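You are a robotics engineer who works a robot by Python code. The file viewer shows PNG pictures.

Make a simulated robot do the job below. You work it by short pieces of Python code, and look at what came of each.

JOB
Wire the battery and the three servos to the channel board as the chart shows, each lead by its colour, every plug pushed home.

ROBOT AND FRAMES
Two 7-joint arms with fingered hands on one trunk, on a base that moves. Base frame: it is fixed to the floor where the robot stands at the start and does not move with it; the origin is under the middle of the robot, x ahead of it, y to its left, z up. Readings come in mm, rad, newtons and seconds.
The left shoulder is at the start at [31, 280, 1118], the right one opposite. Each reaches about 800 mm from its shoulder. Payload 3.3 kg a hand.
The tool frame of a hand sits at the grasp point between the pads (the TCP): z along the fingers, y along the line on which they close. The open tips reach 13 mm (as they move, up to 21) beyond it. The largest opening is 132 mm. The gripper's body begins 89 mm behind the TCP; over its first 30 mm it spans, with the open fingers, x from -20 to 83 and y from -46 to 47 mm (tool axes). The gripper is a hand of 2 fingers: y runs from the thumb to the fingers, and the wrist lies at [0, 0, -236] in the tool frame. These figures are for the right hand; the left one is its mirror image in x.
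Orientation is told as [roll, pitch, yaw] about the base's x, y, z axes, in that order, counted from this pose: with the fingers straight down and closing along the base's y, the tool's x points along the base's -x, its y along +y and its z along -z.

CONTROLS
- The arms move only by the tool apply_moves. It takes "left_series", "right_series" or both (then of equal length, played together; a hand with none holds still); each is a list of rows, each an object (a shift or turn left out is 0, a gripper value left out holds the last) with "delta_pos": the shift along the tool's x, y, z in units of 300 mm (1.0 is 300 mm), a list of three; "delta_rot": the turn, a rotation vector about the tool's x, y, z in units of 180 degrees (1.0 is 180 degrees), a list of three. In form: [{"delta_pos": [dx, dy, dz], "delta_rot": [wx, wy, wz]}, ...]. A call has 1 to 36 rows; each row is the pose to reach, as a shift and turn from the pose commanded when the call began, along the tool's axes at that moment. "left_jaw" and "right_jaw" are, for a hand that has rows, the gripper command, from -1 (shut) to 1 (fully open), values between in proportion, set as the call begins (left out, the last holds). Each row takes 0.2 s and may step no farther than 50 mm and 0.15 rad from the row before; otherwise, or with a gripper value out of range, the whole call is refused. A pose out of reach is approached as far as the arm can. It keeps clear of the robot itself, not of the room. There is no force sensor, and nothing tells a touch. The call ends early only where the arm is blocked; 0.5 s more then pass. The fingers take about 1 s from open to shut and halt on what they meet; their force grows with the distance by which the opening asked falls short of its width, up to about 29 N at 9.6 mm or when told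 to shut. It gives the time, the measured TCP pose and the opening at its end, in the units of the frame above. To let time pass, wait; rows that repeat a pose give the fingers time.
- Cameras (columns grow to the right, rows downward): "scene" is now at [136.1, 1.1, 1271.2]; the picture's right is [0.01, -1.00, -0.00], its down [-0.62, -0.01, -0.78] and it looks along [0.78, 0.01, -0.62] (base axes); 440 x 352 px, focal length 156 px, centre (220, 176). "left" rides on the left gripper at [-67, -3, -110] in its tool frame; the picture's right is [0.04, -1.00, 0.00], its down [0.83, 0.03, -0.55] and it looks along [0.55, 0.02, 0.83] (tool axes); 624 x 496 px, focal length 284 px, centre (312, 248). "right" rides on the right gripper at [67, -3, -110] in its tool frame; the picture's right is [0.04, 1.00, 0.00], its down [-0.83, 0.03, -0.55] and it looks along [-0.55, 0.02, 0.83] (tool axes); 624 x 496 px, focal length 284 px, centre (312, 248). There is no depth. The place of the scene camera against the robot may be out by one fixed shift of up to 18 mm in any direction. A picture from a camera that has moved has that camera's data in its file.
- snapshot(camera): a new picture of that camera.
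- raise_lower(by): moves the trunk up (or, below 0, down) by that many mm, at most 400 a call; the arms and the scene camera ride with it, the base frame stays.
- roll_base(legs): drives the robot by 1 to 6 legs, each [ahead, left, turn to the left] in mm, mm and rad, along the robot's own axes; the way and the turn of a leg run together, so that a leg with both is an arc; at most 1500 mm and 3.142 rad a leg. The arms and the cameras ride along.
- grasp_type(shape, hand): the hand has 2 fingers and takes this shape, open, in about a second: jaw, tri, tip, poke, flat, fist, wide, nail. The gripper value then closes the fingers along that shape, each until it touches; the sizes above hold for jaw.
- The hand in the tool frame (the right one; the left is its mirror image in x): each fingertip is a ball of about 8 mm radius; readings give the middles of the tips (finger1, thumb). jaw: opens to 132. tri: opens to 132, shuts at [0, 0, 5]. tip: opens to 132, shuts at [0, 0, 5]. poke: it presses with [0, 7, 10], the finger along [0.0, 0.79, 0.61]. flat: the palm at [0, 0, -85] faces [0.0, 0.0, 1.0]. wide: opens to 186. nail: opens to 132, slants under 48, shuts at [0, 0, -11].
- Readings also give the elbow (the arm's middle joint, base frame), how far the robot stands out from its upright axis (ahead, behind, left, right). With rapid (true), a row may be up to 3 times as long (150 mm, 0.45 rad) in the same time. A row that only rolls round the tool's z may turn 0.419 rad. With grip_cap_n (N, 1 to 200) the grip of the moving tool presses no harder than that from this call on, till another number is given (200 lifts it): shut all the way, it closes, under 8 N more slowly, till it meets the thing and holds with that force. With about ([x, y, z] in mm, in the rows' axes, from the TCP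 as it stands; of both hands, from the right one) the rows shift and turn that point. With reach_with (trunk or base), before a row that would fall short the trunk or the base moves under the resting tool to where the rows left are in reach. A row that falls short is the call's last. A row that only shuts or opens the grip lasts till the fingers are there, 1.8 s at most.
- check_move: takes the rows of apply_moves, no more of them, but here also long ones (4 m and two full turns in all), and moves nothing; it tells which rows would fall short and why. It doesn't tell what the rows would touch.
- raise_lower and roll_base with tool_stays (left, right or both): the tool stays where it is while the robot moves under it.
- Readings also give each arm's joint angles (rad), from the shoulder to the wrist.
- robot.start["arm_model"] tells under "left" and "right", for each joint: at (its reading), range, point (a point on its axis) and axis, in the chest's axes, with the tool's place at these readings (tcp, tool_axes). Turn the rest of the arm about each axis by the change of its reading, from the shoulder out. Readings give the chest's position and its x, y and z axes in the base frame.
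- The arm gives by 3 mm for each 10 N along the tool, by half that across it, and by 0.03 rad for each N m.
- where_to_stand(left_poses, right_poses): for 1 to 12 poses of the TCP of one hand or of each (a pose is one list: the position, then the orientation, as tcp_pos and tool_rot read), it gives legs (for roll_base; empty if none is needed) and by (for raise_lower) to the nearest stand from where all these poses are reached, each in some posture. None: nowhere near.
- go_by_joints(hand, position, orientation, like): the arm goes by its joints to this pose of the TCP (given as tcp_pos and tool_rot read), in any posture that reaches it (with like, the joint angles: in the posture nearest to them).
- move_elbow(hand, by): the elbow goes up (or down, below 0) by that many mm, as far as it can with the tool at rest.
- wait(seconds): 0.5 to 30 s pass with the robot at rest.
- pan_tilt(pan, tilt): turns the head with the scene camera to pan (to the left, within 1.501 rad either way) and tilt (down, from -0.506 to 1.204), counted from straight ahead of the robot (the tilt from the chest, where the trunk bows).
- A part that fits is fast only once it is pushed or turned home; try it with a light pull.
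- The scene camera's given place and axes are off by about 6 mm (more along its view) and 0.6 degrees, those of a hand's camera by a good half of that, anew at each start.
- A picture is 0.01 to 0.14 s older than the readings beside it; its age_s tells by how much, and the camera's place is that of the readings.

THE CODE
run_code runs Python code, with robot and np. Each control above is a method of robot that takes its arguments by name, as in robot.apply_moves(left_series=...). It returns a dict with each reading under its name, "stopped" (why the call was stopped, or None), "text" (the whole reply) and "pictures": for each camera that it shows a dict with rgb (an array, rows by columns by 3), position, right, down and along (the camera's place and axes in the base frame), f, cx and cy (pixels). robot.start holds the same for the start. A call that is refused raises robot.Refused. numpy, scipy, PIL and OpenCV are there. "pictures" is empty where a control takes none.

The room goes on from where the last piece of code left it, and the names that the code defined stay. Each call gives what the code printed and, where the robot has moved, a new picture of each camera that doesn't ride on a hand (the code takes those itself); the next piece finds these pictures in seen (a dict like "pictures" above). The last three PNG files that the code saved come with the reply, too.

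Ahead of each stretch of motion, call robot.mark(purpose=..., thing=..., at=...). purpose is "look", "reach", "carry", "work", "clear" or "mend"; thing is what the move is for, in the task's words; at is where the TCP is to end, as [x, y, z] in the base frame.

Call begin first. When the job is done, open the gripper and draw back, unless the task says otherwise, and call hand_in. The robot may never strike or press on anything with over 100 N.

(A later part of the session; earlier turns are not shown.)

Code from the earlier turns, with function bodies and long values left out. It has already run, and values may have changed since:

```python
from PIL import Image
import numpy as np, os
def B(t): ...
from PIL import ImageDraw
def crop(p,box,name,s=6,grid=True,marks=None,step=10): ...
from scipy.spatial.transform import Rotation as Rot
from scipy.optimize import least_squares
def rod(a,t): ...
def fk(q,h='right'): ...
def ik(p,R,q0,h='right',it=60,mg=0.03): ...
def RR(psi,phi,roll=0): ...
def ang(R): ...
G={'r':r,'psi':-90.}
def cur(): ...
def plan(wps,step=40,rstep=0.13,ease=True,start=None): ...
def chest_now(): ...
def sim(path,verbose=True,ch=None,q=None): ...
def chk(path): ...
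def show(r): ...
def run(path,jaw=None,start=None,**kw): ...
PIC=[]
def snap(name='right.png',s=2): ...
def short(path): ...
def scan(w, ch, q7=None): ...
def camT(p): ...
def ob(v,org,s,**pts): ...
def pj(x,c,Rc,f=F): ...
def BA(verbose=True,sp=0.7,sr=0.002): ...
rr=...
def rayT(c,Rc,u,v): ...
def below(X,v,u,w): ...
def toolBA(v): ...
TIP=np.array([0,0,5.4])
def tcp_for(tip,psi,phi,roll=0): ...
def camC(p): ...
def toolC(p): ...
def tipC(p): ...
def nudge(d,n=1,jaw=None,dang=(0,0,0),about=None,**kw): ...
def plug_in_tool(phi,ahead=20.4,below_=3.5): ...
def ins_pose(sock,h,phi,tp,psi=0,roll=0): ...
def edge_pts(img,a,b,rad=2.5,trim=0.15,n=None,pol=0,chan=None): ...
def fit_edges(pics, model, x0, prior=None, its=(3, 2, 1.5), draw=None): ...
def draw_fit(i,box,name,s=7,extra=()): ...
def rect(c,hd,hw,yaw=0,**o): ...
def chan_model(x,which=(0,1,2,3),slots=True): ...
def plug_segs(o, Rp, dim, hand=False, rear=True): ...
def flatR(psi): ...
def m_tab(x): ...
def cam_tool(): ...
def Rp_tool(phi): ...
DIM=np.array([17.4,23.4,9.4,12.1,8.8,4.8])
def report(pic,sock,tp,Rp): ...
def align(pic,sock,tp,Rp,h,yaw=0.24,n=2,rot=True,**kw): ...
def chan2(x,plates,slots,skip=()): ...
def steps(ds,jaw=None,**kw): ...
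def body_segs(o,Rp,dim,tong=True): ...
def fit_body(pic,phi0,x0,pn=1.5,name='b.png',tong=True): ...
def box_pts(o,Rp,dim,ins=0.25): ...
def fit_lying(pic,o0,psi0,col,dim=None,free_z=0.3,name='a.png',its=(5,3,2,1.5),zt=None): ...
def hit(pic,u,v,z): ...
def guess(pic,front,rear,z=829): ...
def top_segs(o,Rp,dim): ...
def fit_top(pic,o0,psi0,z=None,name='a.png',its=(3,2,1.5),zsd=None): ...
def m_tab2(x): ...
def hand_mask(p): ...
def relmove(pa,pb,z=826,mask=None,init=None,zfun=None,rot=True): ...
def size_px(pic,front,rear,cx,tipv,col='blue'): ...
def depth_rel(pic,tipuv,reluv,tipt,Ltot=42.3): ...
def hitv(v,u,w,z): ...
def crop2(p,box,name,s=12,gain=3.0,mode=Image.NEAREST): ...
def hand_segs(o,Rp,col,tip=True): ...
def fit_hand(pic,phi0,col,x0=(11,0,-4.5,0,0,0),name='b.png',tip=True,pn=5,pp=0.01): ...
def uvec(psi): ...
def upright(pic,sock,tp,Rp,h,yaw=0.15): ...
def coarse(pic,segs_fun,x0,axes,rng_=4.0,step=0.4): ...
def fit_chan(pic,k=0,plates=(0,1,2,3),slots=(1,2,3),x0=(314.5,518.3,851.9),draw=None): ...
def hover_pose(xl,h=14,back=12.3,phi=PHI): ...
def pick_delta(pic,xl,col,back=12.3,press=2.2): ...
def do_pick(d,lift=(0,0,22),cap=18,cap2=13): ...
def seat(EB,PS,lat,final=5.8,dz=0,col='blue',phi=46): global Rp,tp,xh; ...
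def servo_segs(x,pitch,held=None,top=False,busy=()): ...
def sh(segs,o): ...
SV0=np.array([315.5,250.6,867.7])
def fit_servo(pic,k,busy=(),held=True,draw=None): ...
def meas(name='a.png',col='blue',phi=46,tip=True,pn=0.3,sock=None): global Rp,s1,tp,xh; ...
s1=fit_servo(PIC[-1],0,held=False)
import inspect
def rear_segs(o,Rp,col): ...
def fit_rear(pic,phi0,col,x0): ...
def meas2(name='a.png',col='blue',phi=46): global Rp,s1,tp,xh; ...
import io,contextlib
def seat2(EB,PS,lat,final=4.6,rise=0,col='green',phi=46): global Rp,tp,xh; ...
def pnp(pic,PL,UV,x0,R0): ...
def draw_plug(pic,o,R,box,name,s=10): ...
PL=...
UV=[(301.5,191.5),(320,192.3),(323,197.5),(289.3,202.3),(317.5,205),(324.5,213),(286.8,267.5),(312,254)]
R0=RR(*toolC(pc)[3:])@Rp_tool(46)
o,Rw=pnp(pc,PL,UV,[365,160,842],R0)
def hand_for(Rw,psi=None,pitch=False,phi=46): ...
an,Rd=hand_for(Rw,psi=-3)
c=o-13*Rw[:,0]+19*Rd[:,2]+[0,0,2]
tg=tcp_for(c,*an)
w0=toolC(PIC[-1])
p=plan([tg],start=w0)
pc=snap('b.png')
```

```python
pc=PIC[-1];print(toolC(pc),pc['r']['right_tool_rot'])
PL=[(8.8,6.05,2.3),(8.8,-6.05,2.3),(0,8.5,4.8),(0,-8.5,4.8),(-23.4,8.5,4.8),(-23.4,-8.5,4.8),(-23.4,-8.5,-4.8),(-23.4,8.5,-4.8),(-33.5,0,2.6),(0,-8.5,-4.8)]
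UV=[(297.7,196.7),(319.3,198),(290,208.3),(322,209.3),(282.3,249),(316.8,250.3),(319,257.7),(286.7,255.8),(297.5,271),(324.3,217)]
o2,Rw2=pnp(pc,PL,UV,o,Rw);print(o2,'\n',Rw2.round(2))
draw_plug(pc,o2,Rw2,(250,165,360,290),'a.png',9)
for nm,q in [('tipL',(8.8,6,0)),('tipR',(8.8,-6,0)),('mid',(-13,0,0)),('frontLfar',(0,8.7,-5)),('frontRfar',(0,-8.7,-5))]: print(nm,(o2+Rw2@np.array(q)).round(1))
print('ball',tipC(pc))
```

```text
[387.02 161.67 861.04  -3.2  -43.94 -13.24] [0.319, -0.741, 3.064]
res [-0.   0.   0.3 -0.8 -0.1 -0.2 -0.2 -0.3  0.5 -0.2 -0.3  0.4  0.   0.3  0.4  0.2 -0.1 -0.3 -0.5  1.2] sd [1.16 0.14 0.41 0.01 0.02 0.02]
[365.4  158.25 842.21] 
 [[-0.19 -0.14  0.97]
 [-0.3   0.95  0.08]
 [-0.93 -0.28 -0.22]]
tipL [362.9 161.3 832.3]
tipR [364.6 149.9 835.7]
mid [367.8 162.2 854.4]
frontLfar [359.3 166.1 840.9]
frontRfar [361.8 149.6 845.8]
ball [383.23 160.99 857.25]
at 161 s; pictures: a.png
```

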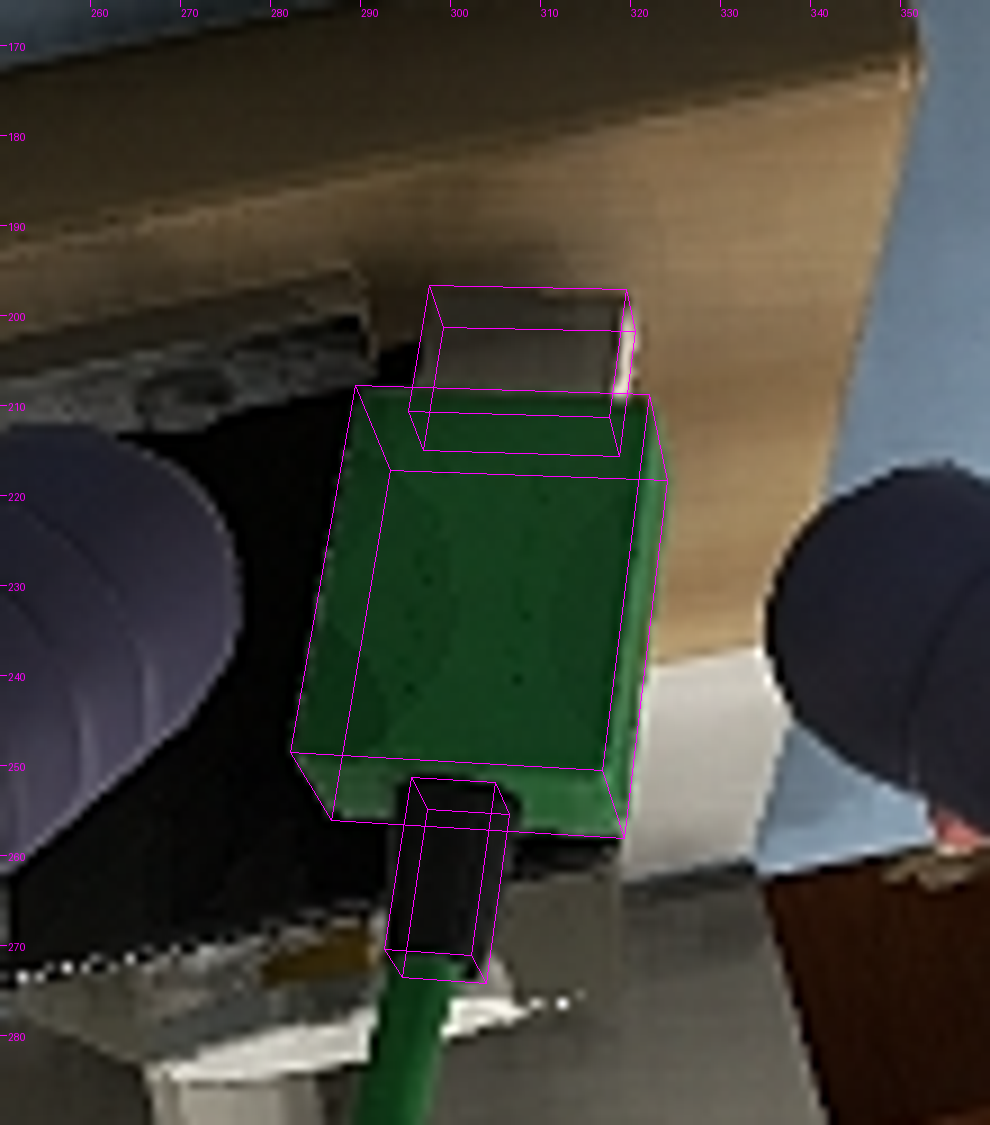

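```python
R0=np.diag([-1.,1,-1]);print(cur())
assert abs(cur()[4]+44)<1
w0=toolC(PIC[-1]);tg=tcp_for([368.8,162.5,854.8],3,-44,-16)
p=np.array([w0+(tg-w0)*np.array([f,g,g,g,g,g]) for f,g in[(0.45,0.7),(0.8,1),(1,1)]]);print(short(p));sim(p)
robot.mark(purpose='mend',thing='green lead',at=list(B(tg[:3])))
r=run(p,start=w0)
pc=snap(None);crop(pc,(250,165,360,290),'a.png',9)
print(tipC(pc))
```

```text
[386.82 162.48 862.    -3.22 -43.94 -13.38]
every row is in reach
0 [380. 163. 859.   1. -44. -15.] [-0.21  1.16 -1.9   0.3   1.17  1.47 -0.66] err 0.0 elb [ 364.  241. 1174.] wall (6, 11)
2 [372. 164. 859.   3. -44. -16.] [-0.2   1.13 -1.95  0.25  1.31  1.45 -0.53] err 0.001 elb [ 360.  241. 1168.] wall (16, 11)
t 161.7 stop None pose [373.6 163.1 858.2   3.2 -44.  -15.9] w 28.2 q [-0.22  1.12 -1.93  0.24  1.29  1.46 -0.55] elb [ 355.2  241.1 1171.7] chest [-146.9  403.4 1311.7]
PIC 83
[368.87 162.51 853.91]
at 162 s; pictures: scene, a.png
```

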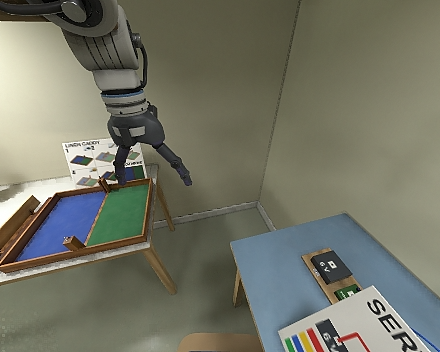

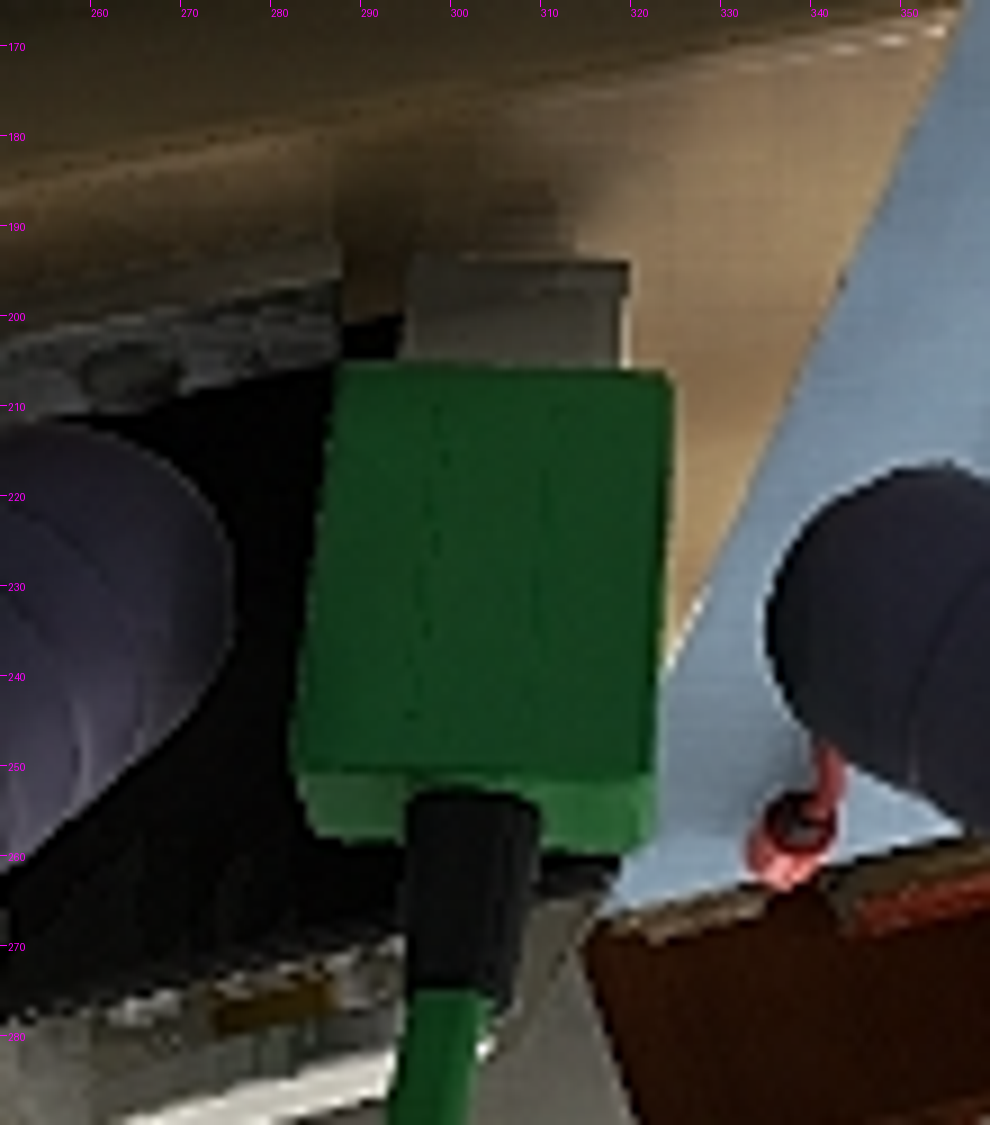

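```python
r=steps([[0,0,0],[0.3,0,0],[0.3,0,0]],jaw=0,grip_cap_n=16)
pc=snap(None);print(r['right_fingertips'])
def fit_full(pic,col,x0,phi0=46,name=None,box=(255,165,355,295),tip=True,far=True):
    R0p=Rp_tool(phi0);x0=np.array(x0,float)
    def pose(x): return TIP+R0p@x[:3],R0p@Rot.from_rotvec(np.radians(x[3:6])).as_matrix()
    def segs(x):
        o,Rp=pose(x);f=lambda a,s,n:o+Rp@np.array([a,s,n]);S=hand_segs(o,Rp,col,tip)
        if far:
            for sg in (1,-1):
                S.append((f(-23.4,sg*7.5,4.7),f(-23.4,sg*4.2,4.7),dict(trim=0.02,n=5,rad=1.5)))
                S.append((f(-23.4,sg*7.5,-4.8),f(-23.4,sg*4.2,-4.8),dict(trim=0.02,n=5,rad=1.5)))
        return S
    x,sd,e=fit_edges([(pic,cam_tool())],lambda x:[segs(x)],x0,prior=lambda x:np.r_[(x[2]-x0[2])/3,(x[3]-x0[3])/3,(x[4]-x0[4])/8],its=(3,2,1.5,1.5))
    if name: draw_fit(0,box,name,8)
    o,Rp=pose(x);print('full fit',x,'sd',sd,'e',round(e,2));return o+Rp[:,0]*DIM[4],Rp,x
for i in (61,71): fit_full(PIC[i],'blue' if i<65 else 'green',[12.6,0.7,-0.4,0,0,1] if i<65 else [11.3,0.6,1,0,0,2])
for pp in (11,-11): fit_full(pc,'green',[12,0.7,-3,0,pp,0],name='b.png' if pp>0 else 'c.png')
crop(pc,(250,165,360,290),'a.png',9)
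```

```text
t 163.3 stop None pose [373.4 162.7 858.1   3.1 -44.  -15.8] w 16.4 q [-0.22  1.12 -1.92  0.24  1.3   1.46 -0.55] elb [ 353.8  240.7 1169.6] chest [-146.8  403.3 1311.7]
PIC 84
[[-0.5, 15.3, 5.0], [0.6, -14.7, 4.0]]
full fit [12.82  0.74 -0.79  0.32 -0.69  1.14] sd [0.08 0.1  0.22 1.32 0.48 0.22] e 0.31
full fit [11.66  0.5   0.85 -2.74  0.07  1.86] sd [0.07 0.1  0.2  1.23 0.41 0.23] e 0.22
full fit [11.71 -1.06 -2.   -4.57  8.62 -0.56] sd [0.17 0.09 0.38 1.13 0.58 0.3 ] e 0.43
full fit [11.63 -1.04 -1.85 -4.23  8.89 -0.53] sd [0.17 0.09 0.38 1.13 0.58 0.26] e 0.42
at 163 s; pictures: scene, b.png, c.png, a.png
```

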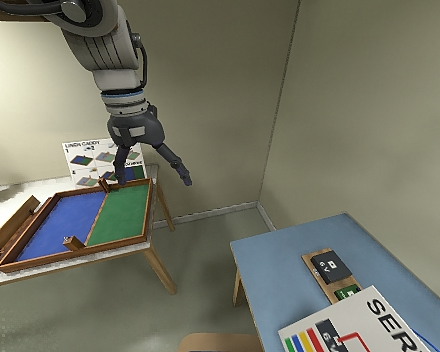

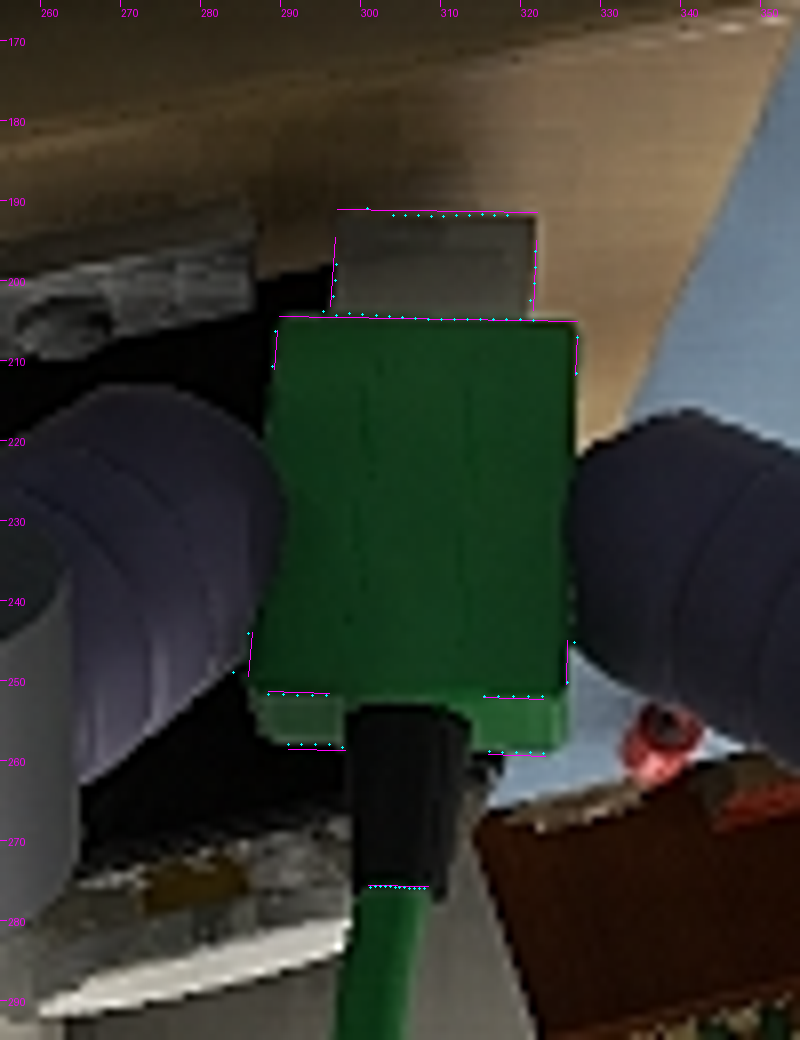

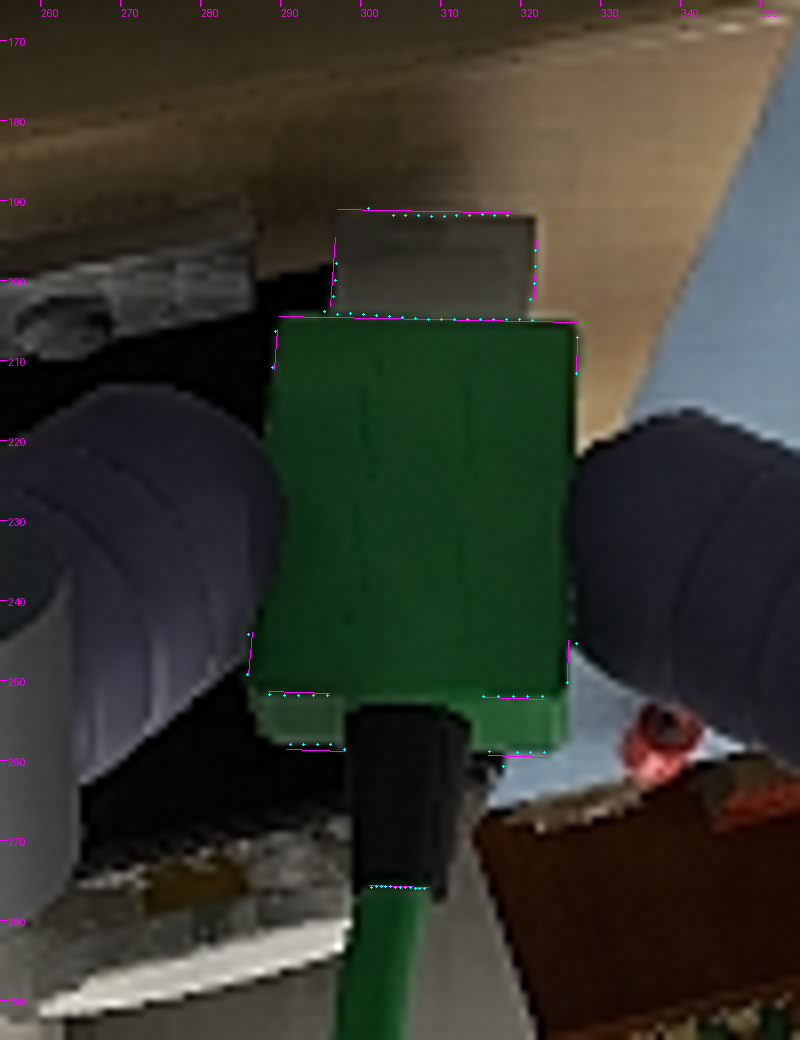

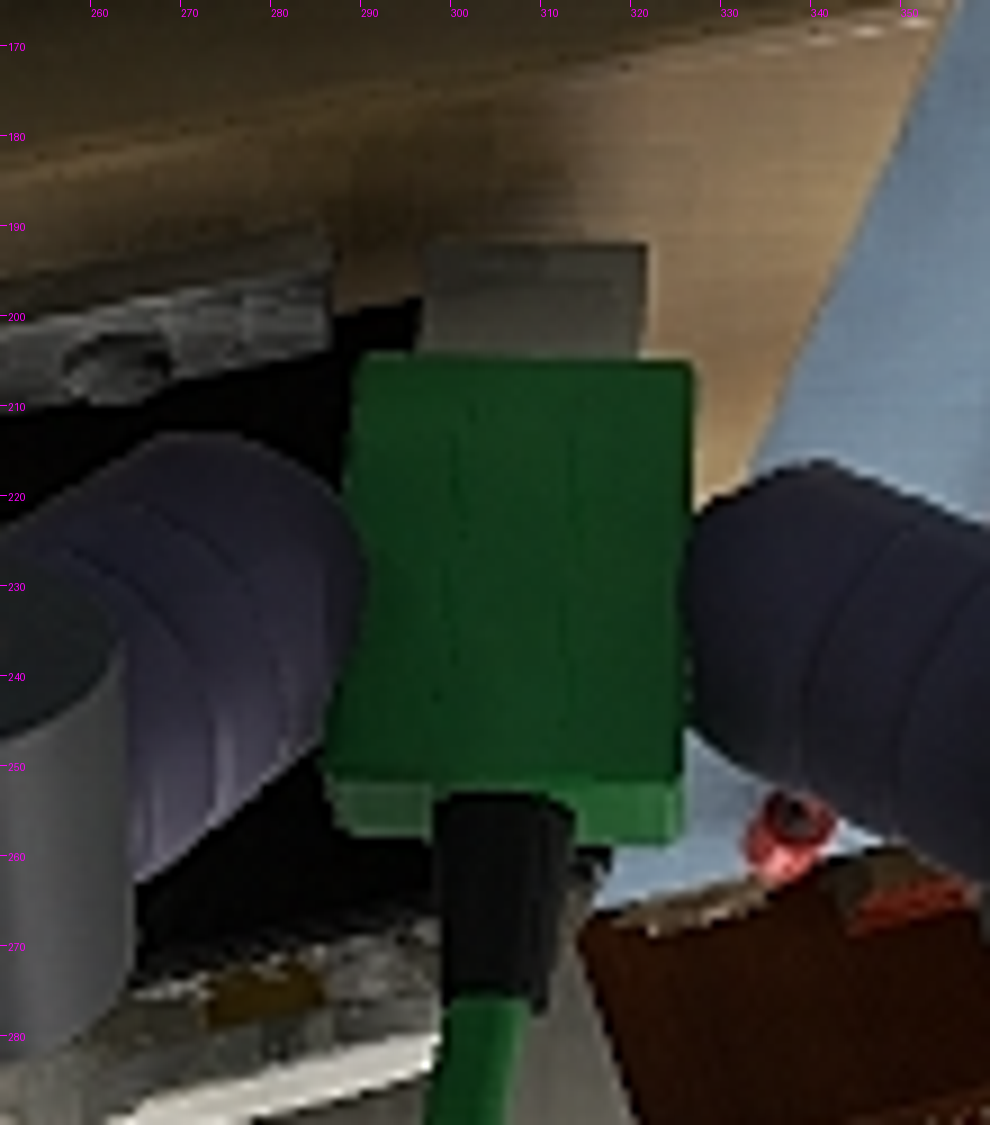

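```python
pc=PIC[-1];tp,Rp,xh=fit_full(pc,'green',[11.6,-1,-1.9,-3,8.9,-0.5])
SG=np.array([316.3,178.9,868.0])
w0=toolC(pc);tg=upright(pc,SG,tp,Rp,11);print(tg)
p=plan([w0+[5,0,12,0,0,3],[381,166,892,0,-46,-6],[358,172,912,tg[3],-50,-1],tg],start=w0,step=26)
print(len(p),short(p));q=sim(p)
```

```text
full fit [11.62 -1.06 -1.83 -4.53  8.91 -0.58] sd [0.17 0.09 0.38 1.07 0.58 0.25] e 0.39
[319.47 179.46 904.    -4.32 -35.12   0.93]
6 every row is in reach
0 [379. 163. 881.   2. -45. -10.] [-0.29  1.22 -1.82  0.38  1.29  1.43 -0.67] err 0.001 elb [ 372.  235. 1194.] wall (6, 11)
3 [337. 176. 911.  -4. -46.   0.] [ 0.07  1.4  -2.52  0.86  1.42  0.98 -0.87] err 0.009 elb [ 397.  254. 1243.] wall (42, 11)
4 [324. 179. 907.  -4. -39.   1.] [-0.    1.39 -2.52  0.89  1.42  0.85 -0.95] err 0.099 elb [ 395.  249. 1242.] wall (54, 11)
5 [319. 179. 904.  -4. -35.   1.] [ 0.14  1.79 -2.    1.6   0.13  0.78 -1.88] err 0.0 elb [ 403.  254. 1347.] board (54, 18)
at 163 s; pictures: scene
```

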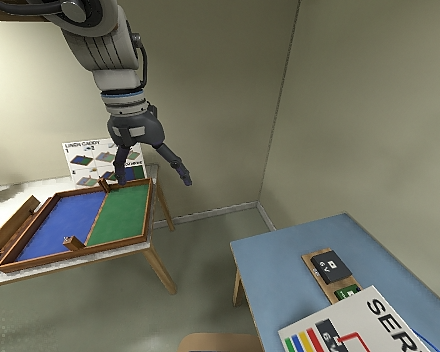

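```python
p=plan([w0+[4,0,12,0,1,3],[379,166,894,0,-39,-6],[356,172,914,-3,-36,-1],tg],start=w0,step=24)
print(len(p),short(p))
robot.mark(purpose='carry',thing='green lead',at=list(B(tg[:3])))
r=run(p,start=w0,jaw=0,grip_cap_n=17)
def meas3(name='a.png',col='green',tip=True,box=(255,150,365,290)):
    global tp,Rp,xh,s1
    pc=snap(None);tp,Rp,xh=fit_full(pc,col,xh,tip=tip,name='b.png')
    s1=G['sock'](pc);e,Rw=report(pc,s1,tp,Rp);print('ball-sock',(tipC(pc)-s1).round(2))
    if name: crop(pc,box,name,8)
    return e
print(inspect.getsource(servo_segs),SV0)
G['sock']=lambda p:fit_servo(p,-1,busy=(0,),draw=(100,40,440,260))
e=meas3()
```

```text
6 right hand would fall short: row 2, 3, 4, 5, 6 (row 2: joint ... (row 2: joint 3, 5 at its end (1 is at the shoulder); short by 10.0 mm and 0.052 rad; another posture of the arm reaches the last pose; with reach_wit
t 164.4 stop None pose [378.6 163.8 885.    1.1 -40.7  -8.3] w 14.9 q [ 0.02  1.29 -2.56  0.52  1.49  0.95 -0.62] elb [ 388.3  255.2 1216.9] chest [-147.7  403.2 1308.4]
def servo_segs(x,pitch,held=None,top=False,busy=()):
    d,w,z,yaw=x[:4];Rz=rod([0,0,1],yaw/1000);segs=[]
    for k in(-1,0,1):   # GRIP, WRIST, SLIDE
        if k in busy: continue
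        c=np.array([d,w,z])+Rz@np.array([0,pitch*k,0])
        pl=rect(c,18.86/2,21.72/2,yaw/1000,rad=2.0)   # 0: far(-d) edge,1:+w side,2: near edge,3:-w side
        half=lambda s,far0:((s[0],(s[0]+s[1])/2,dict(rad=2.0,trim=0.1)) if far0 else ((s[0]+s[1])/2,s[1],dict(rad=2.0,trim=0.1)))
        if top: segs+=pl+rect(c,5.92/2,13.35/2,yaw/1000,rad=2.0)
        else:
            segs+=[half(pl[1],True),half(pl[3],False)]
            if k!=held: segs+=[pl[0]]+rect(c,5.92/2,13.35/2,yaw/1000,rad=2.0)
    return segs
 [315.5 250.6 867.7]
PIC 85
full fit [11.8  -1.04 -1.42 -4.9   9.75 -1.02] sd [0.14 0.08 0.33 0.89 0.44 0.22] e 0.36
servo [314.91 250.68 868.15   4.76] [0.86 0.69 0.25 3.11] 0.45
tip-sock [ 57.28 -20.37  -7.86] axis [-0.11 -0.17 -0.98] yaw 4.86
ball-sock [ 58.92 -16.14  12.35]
at 164 s; pictures: scene, b.png, c.png, a.png
```

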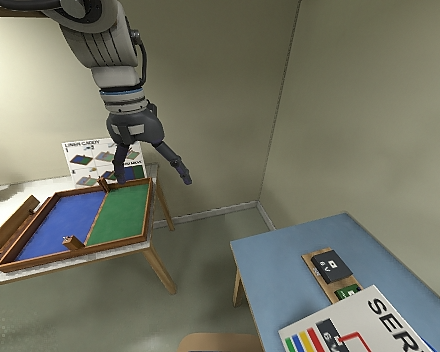

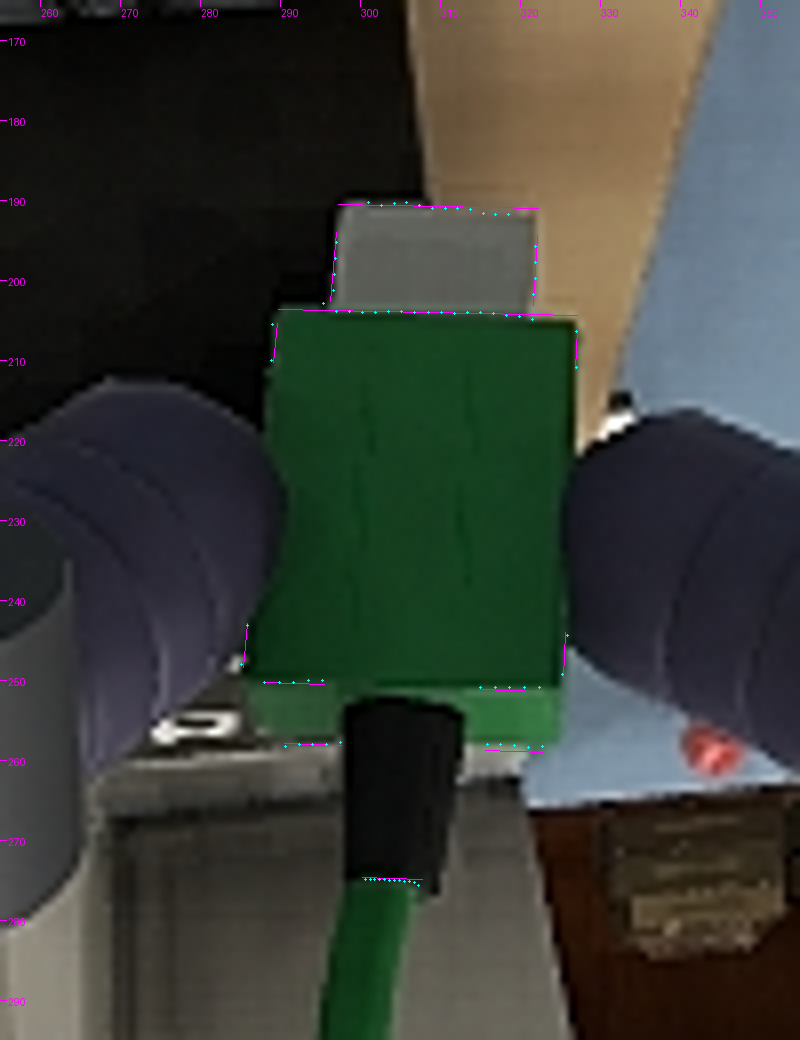

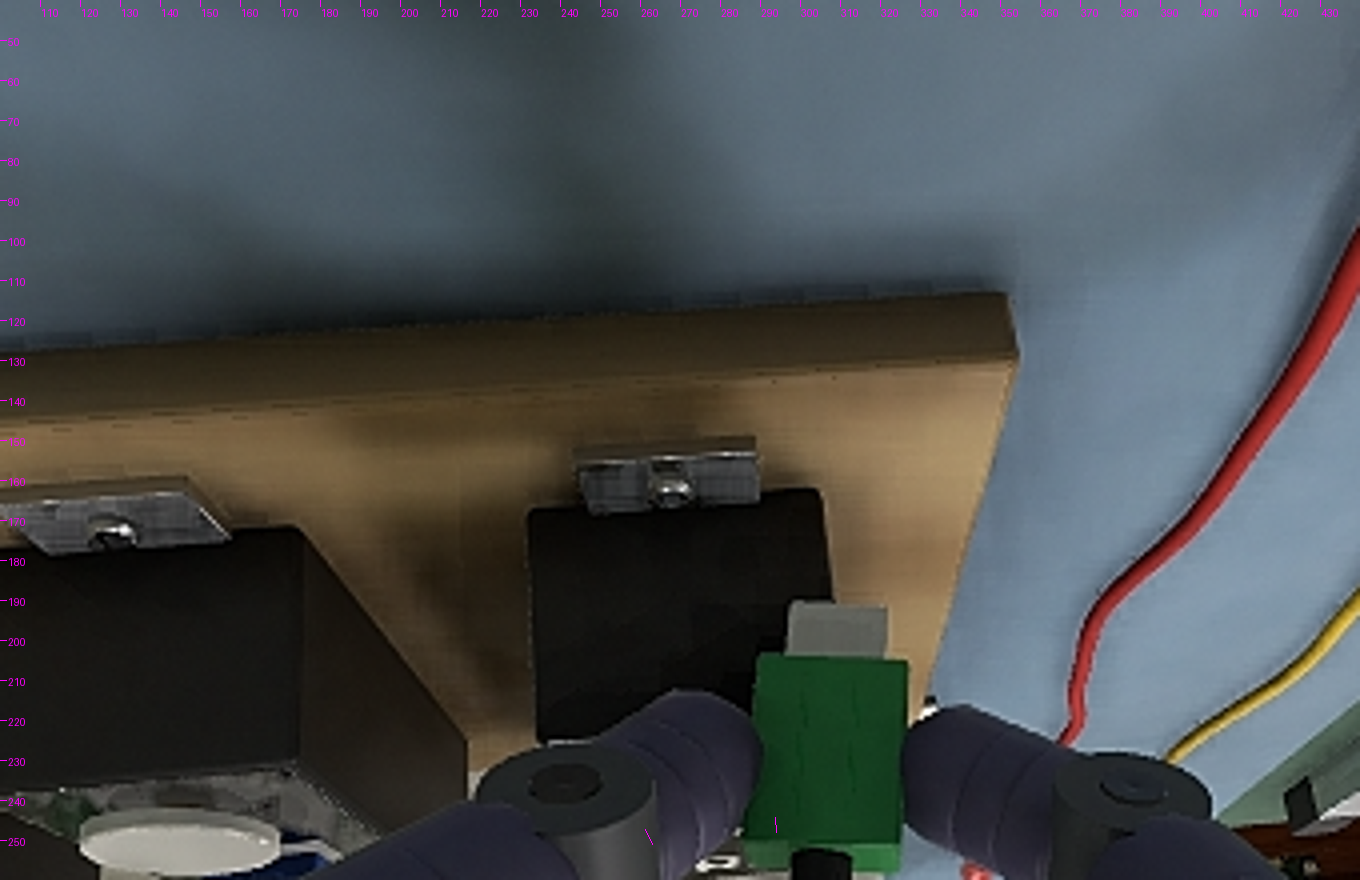

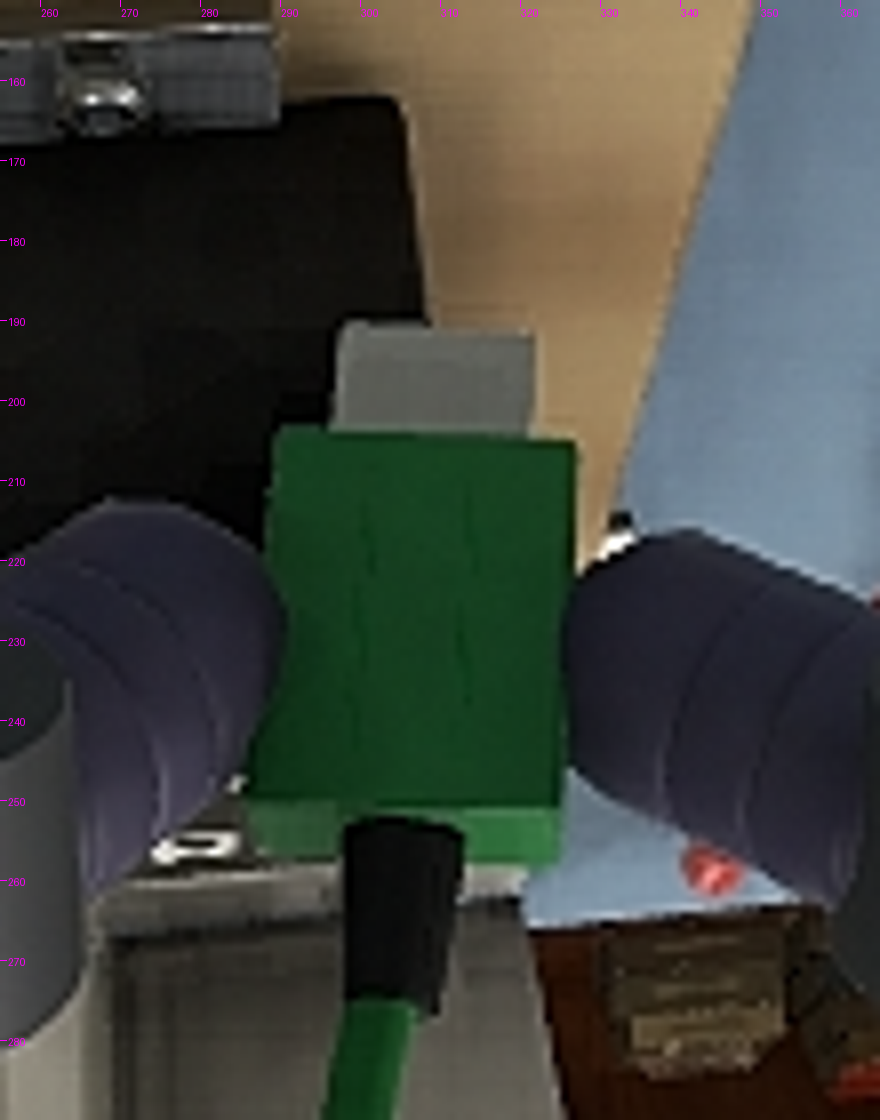

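```python
def selfmotion(w,q0,n=14,stp=0.14):
    cp,C=chest_now();pc_=C.T@(np.array(w[:3])-cp);Rc=C.T@RR(*w[3:]);out=[]
    for sg in (1,-1):
        q=np.array(q0,float);prev=None;lst=[]
        for i in range(n):
            for _ in range(20):
                x,Rx,pts,axs=fk(q);e=np.r_[(pc_-x)/300,Rot.from_matrix(Rc@Rx.T).as_rotvec()];J=np.vstack([np.cross(axs,x-pts).T/300,axs.T])
                q=q+J.T@np.linalg.solve(J@J.T+1e-4*np.eye(6),e)
            lst.append((q.copy(),(pts@C.T+cp)[3]))
            nv=np.linalg.svd(J)[2][-1];nv=nv*(sg*np.sign(nv[2]) if prev is None else np.sign(nv@prev));prev=nv;q=q+stp*nv
        out=lst[::-1]+out[1:] if sg==-1 else lst
    return out
w0=toolC(PIC[-1]);q0=G['r']['right_joint angles'];print(w0,q0)
for q_,el in selfmotion(w0,q0,n=12,stp=0.2): print(q_.round(2),el.round())
tg=upright(PIC[-1],SG,tp,Rp,11);print(tg)
print(chk(plan([[376,168,905,-3,-38,-3],[350,174,914,-4,-36,0],tg],start=w0,step=24)))
```

```text
[377.68 163.73 884.55   1.01 -40.66  -8.22] [0.019, 1.293, -2.562, 0.522, 1.489, 0.955, -0.621]
[ 1.32  1.42 -3.46  1.12  0.52  1.06 -1.46] [ 413.  295. 1273.]
[ 1.21  1.41 -3.4   1.09  0.64  1.05 -1.37] [ 412.  296. 1268.]
[ 1.09  1.4  -3.34  1.06  0.76  1.03 -1.29] [ 412.  296. 1263.]
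[ 0.97  1.39 -3.28  1.02  0.88  1.02 -1.2 ] [ 410.  295. 1256.]
[ 0.85  1.37 -3.22  0.97  0.98  1.   -1.12] [ 409.  293. 1250.]
[ 0.73  1.36 -3.15  0.92  1.09  0.98 -1.03] [ 407.  290. 1244.]
[ 0.61  1.35 -3.08  0.86  1.19  0.96 -0.95] [ 404.  286. 1237.]
[ 0.5   1.33 -3.01  0.79  1.28  0.94 -0.86] [ 402.  281. 1231.]
[ 0.38  1.32 -2.92  0.72  1.35  0.92 -0.79] [ 398.  275. 1225.]
[ 0.26  1.31 -2.82  0.65  1.42  0.91 -0.71] [ 395.  268. 1220.]
[ 0.14  1.3  -2.71  0.57  1.47  0.92 -0.65] [ 391.  260. 1215.]
[ 0.03  1.29 -2.58  0.51  1.51  0.95 -0.59] [ 387.  253. 1211.]
[-0.08  1.28 -2.43  0.45  1.53  0.99 -0.55] [ 383.  245. 1208.]
[-0.17  1.26 -2.28  0.4   1.55  1.05 -0.51] [ 378.  239. 1204.]
[-0.26  1.24 -2.13  0.35  1.56  1.12 -0.48] [ 374.  232. 1200.]
[-0.33  1.22 -1.97  0.31  1.57  1.21 -0.46] [ 369.  227. 1195.]
[-0.39  1.2  -1.82  0.28  1.57  1.31 -0.43] [ 364.  222. 1190.]
[-0.44  1.17 -1.67  0.24  1.57  1.42 -0.42] [ 359.  219. 1183.]
[-0.46  1.14 -1.52  0.21  1.57  1.54 -0.4 ] [ 354.  217. 1176.]
[-0.48  1.11 -1.37  0.18  1.57  1.67 -0.39] [ 349.  216. 1169.]
[-0.48  1.08 -1.24  0.15  1.56  1.8  -0.38] [ 345.  217. 1161.]
[-0.47  1.04 -1.11  0.11  1.56  1.95 -0.37] [ 340.  220. 1152.]
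[-0.44  1.01 -0.98  0.07  1.55  2.09 -0.37] [ 336.  225. 1143.]
[318.8  179.33 904.15  -4.64 -34.3    1.43]
right hand would fall short: row 1, 2, 3, 4, 5 (row 1: joint 3, 5 at its end (1 is at the shoulder); short by 10.0 mm and 0.052 rad; another posture of the arm reaches the last pose; with reach_with the robot looks for a place from which the rows are in reach)
right fingertips at the last pose, as now bent (base frame): [[745.0, 86.0, 901.0], [742.0, 116.0, 901.0]]
at 164 s; pictures: scene
```

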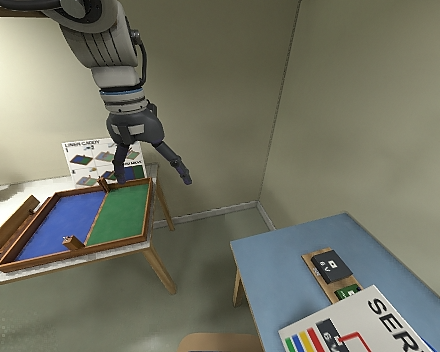

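```python
def fkT(q):
    cp,C=chest_now();x,Rx,pts,axs=fk(q);return np.r_[C@x+cp,ang(C@Rx)],pts@C.T+cp
q0=np.array(G['r']['right_joint angles'])
cp,C=chest_now()
tgh=tg+[0,0,10,0,0,0]
qt,e=ik(C.T@(tgh[:3]-cp),C.T@RR(*tgh[3:]),[0.14,1.79,-2.0,1.6,0.13,0.78,-1.88]);print(qt,e,fkT(q0)[0]-w0)
SM=selfmotion(tgh,qt,n=7,stp=0.2)
for q_,el in SM[::2]:
    print('target',q_.round(2),el.round())
    P=np.array([fkT(q0+(q_-q0)*f)[0] for f in np.linspace(0,1,6)]);print(P[1:5].round(0))
```

```text
[ 0.13  1.84 -2.    1.65  0.13  0.77 -1.9 ] 1.1370363263558438e-05 [-0.1  -3.19  0.29  0.03  0.    0.06]
target [ 0.92  2.   -2.26  1.62 -0.62  0.72 -2.26] [ 368.  186. 1355.]
[[447. 172. 871.  -6. -27.  -4.]
 [477. 165. 872. -11. -19.  -2.]
 [459. 156. 877. -13. -18.  -2.]
 [400. 161. 888. -11. -24.  -2.]]
target [ 0.67  1.94 -2.21  1.64 -0.35  0.76 -2.13] [ 381.  210. 1363.]
[[429. 167. 873.  -6. -30.  -5.]
 [450. 161. 872. -10. -23.  -3.]
 [434. 157. 877. -12. -22.  -2.]
 [386. 163. 889. -10. -26.  -2.]]
target [ 0.41  1.88 -2.12  1.65 -0.1   0.77 -2.01] [ 391.  233. 1363.]
[[414. 162. 876.  -6. -32.  -5.]
 [427. 157. 875. -10. -27.  -3.]
 [413. 156. 879. -12. -26.  -2.]
 [374. 163. 890. -10. -28.  -1.]]
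target [ 0.13  1.84 -2.    1.65  0.13  0.77 -1.9 ] [ 400.  253. 1359.]
[[402. 157. 879.  -6. -34.  -5.]
 [409. 152. 878. -10. -29.  -3.]
 [396. 153. 882. -11. -28.  -2.]
 [364. 163. 893. -10. -30.  -1.]]
target [-0.16  1.81 -1.84  1.64  0.33  0.76 -1.8 ] [ 406.  269. 1351.]
[[393. 152. 882.  -6. -35.  -5.]
 [396. 147. 883. -10. -31.  -3.]
 [384. 149. 888. -12. -30.  -2.]
 [358. 161. 897. -10. -31.  -0.]]
target [-0.46  1.79 -1.66  1.63  0.5   0.74 -1.72] [ 411.  283. 1341.]
[[385. 148. 886.  -6. -36.  -6.]
 [386. 142. 889. -11. -32.  -3.]
 [376. 145. 894. -12. -31.  -1.]
 [354. 159. 902. -10. -31.   0.]]
target [-0.76  1.78 -1.47  1.61  0.65  0.72 -1.64] [ 414.  295. 1330.]
[[380. 143. 890.  -7. -36.  -6.]
 [380. 136. 897. -11. -33.  -3.]
 [373. 141. 903. -12. -31.  -1.]
 [354. 156. 908. -10. -31.   0.]]
at 164 s; pictures: none, as the robot has not moved
```

```python
def jpath(q0,q1,w0,tg,n=6):
    P=np.array([fkT(q0+(q1-q0)*f)[0] for f in np.linspace(0,1,n+1)]);f=np.linspace(0,1,n+1)[:,None]
    return (P+(1-f)*(w0-P[0])+f*(tg-P[-1]))[1:]
for k in (12,10,8,6):
    for n in (6,10):
        P=np.vstack([jpath(q0,SM[k][0],w0,tgh,n),tg]);print(k,n,short(P))
```

```text
12 6 every row is in reach
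12 10 every row is in reach
10 6 every row is in reach
10 10 every row is in reach
8 6 every row is in reach
8 10 every row is in reach
6 6 right hand would fall short: row 4 (row 4: joint 3 at its en ... (row 4: joint 3 at its end (1 is at the shoulder); short by 14.0 mm and 0.017 rad; another posture of the arm reaches the last pose; with reach_with t
6 10 every row is in reach
at 164 s; pictures: scene
```

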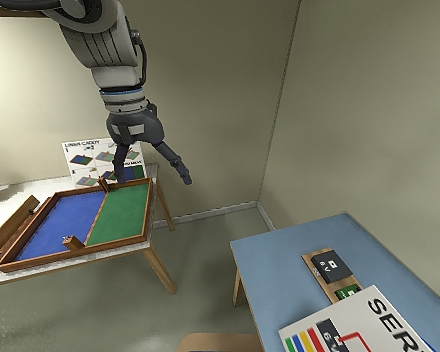

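```python
def go(p,start=None,**kw):
    s=short(p);assert 'every row is in reach' in s,s
    return run(p,start=toolC(PIC[-1]) if start is None else start,**kw)
P=np.vstack([jpath(q0,SM[12][0],w0,tgh,7),tg]);print(P.round(0))
print(chk(P).split('\n')[-1],B(tg[:3]+RR(*tg[3:])@TIP))
robot.mark(purpose='carry',thing='green lead',at=list(B(tg[:3])))
r=go(P)
e=meas3()
```

```text
[[379. 150. 888.  -5. -38.  -6.]
 [381. 141. 893.  -9. -35.  -5.]
 [380. 138. 897. -12. -33.  -3.]
 [375. 141. 902. -12. -31.  -2.]
 [364. 149. 906. -11. -31.  -0.]
 [346. 163. 909.  -9. -32.   1.]
 [319. 179. 914.  -5. -34.   1.]
 [319. 179. 904.  -5. -34.   1.]]
right fingertips at the last pose, as now bent (base frame): [[745.0, 86.0, 901.0], [742.0, 116.0, 901.0]] [740.16  99.6  899.69]
t 167.2 stop None pose [321.7 182.1 903.1  -4.7 -34.3   1. ] w 15.4 q [-0.29  1.76 -1.75  1.6   0.4   0.75 -1.75] elb [ 404.3  275.  1339. ] chest [-146.8  404.  1309.3]
PIC 86
full fit [12.42 -0.66 -2.51 -2.82  9.3  -0.23] sd [0.13 0.07 0.34 1.01 0.44 0.27] e 0.47
servo [315.17 249.53 869.31   4.97] [0.25 0.08 0.07 3.08] 0.27
tip-sock [1.53 4.32 8.72] axis [ 0.01  0.01 -1.  ] yaw -1.98
ball-sock [ 1.86  4.57 30.2 ]
at 167 s; pictures: scene, b.png, c.png, a.png
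```

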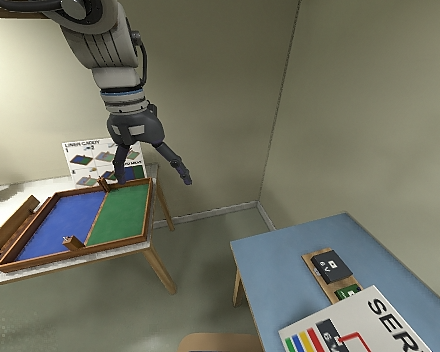

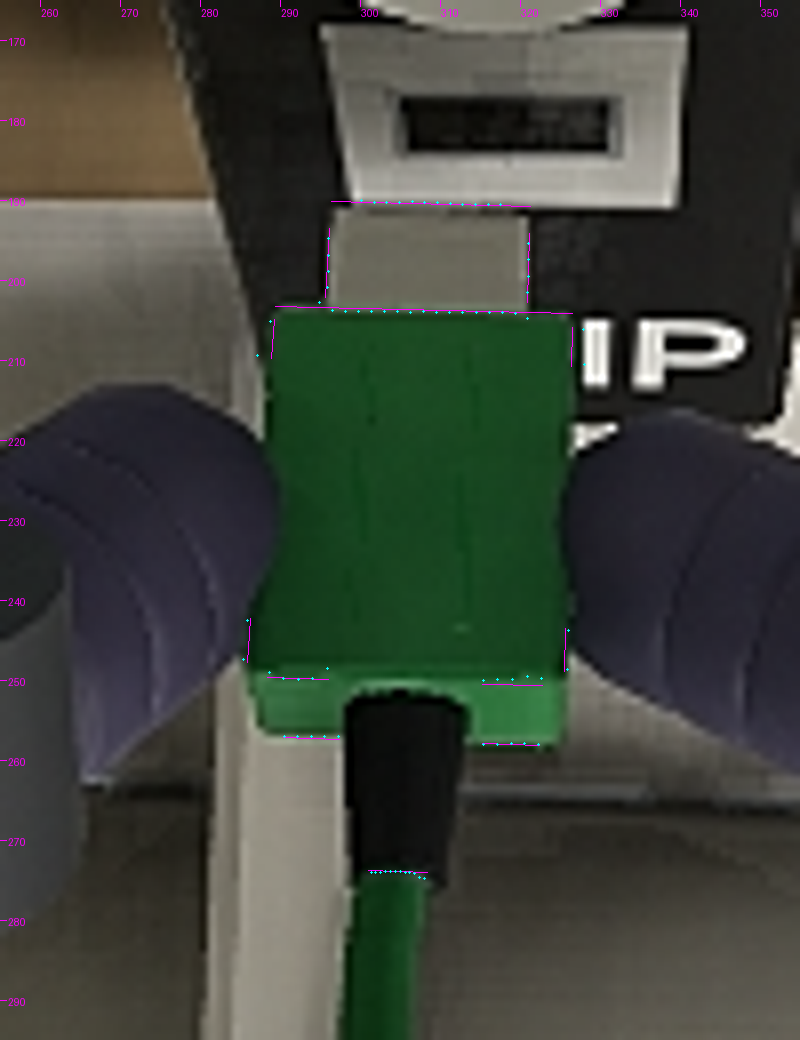

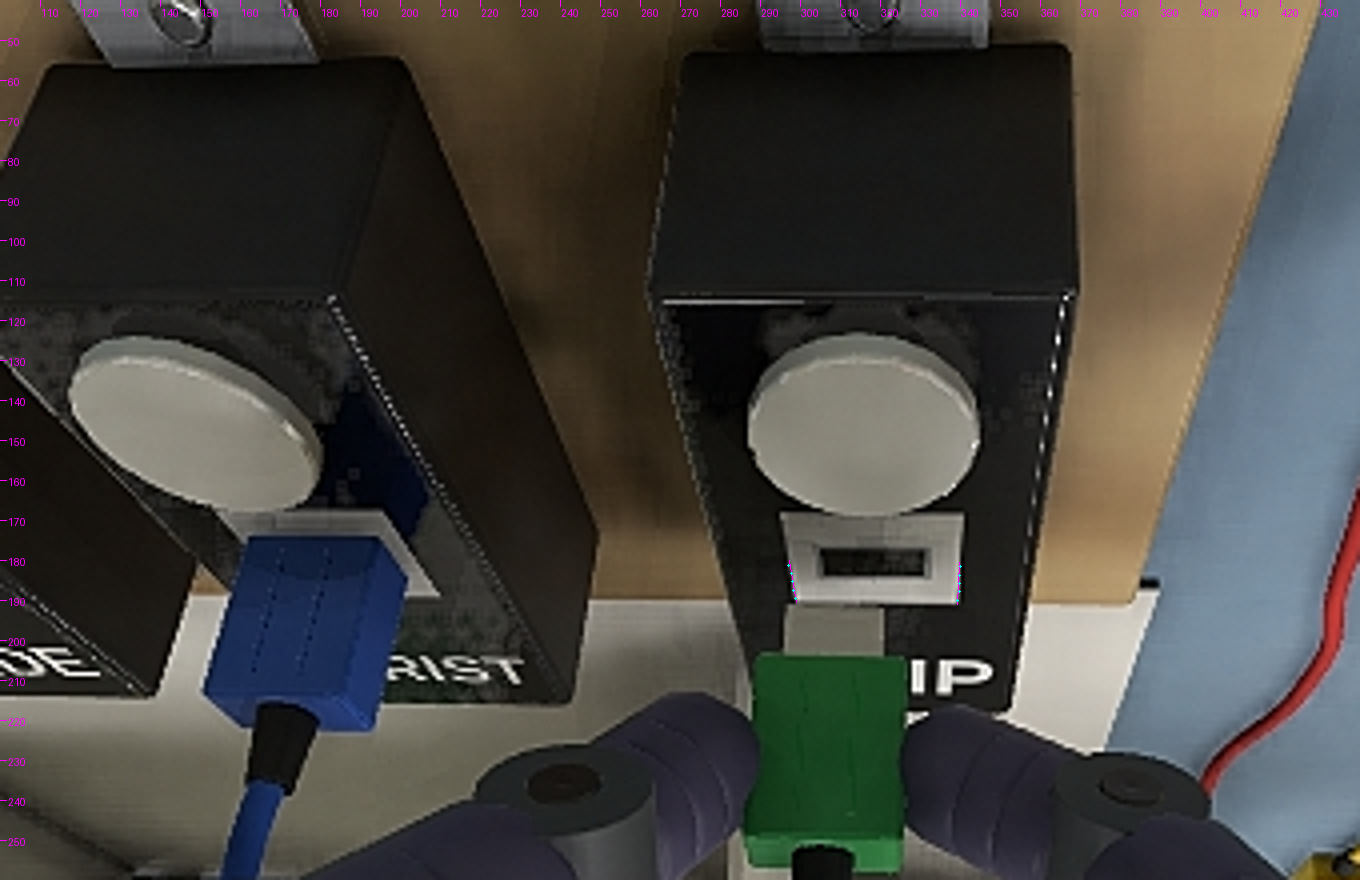

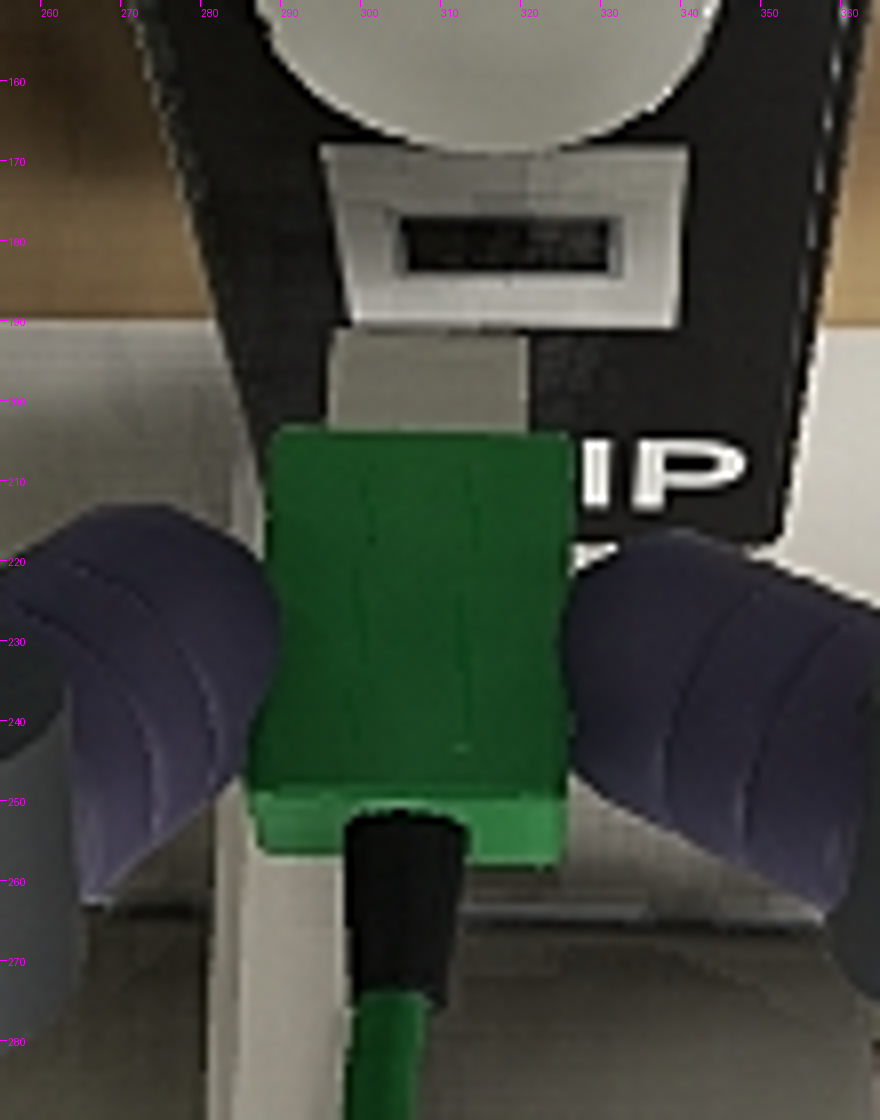

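```python
def servo1(x,D,plate='sides',slot=False):
    c=np.array(x[:3]);Rz=rod([0,0,1],x[3]/1000);f=lambda a,b,z:c+Rz@np.array([a,b,z]);hw,rear,front,zt,hd,hr,hz,zb,hwb,w0_=D;S=[]
    for sg in(1,-1):
        S.append((f(rear-6,w0_+sg*hw,zt),f(12,w0_+sg*hw,zt),dict(rad=2)))
        S.append((f(rear,w0_+sg*hwb,zt-5),f(rear,w0_+sg*hwb,zb+3),dict(rad=2)))
        S.append((f(rear,w0_+sg*(hw-2),zb),f(rear,w0_+sg*(hw-7.5),zb),dict(rad=2,n=4)))
    th=np.radians([100,115,130,145,160,-160,-145,-130,-115,-100])
    for t0,t1 in list(zip(th[:4],th[1:5]))+list(zip(th[5:9],th[6:])):
        S.append((f(hd+hr*np.cos(t0),hr*np.sin(t0),hz),f(hd+hr*np.cos(t1),hr*np.sin(t1),hz),dict(rad=1.5,n=3,trim=0.15)))
    pl=rect(c,18.86/2,21.72/2,x[3]/1000,rad=2.0)
    if plate=='sides':
        S+=[(pl[1][0],(pl[1][0]+pl[1][1])/2,dict(rad=2,trim=0.1)),((pl[3][0]+pl[3][1])/2,pl[3][1],dict(rad=2,trim=0.1))]
    elif plate=='all': S+=[pl[1],pl[3]]
    if slot: S+=rect(c,5.92/2,13.35/2,x[3]/1000,rad=1.5)
    return S
idx=[46,47,55,61];X=[]
with contextlib.redirect_stdout(io.StringIO()):
    for i in idx: X.append(np.r_[fit_servo(PIC[i],0),5])
D0=np.array([19.8,42.8,-40,-1,28.5,12.5,4.3,-36.5,19.8,0])
Dn,sd,e=fit_edges([(PIC[i],camC(PIC[i])) for i in idx],lambda D:[servo1(x,D) for x in X],D0,prior=lambda D:(D-D0)/np.array([1,1,1,.3,1,1,1,1,1,1]),its=(3,2,1.5,1.5))
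print(Dn,sd,e);draw_fit(2,(220,20,390,230),'a.png',5)
```

```text
[ 20.37  43.24 -40.    -0.87  27.98  11.63   5.71 -35.72  20.    -0.13] [0.1  0.55 1.   0.3  0.65 0.11 0.35 0.61 0.13 0.01] 0.2826851843281945
at 167 s; pictures: a.png
```

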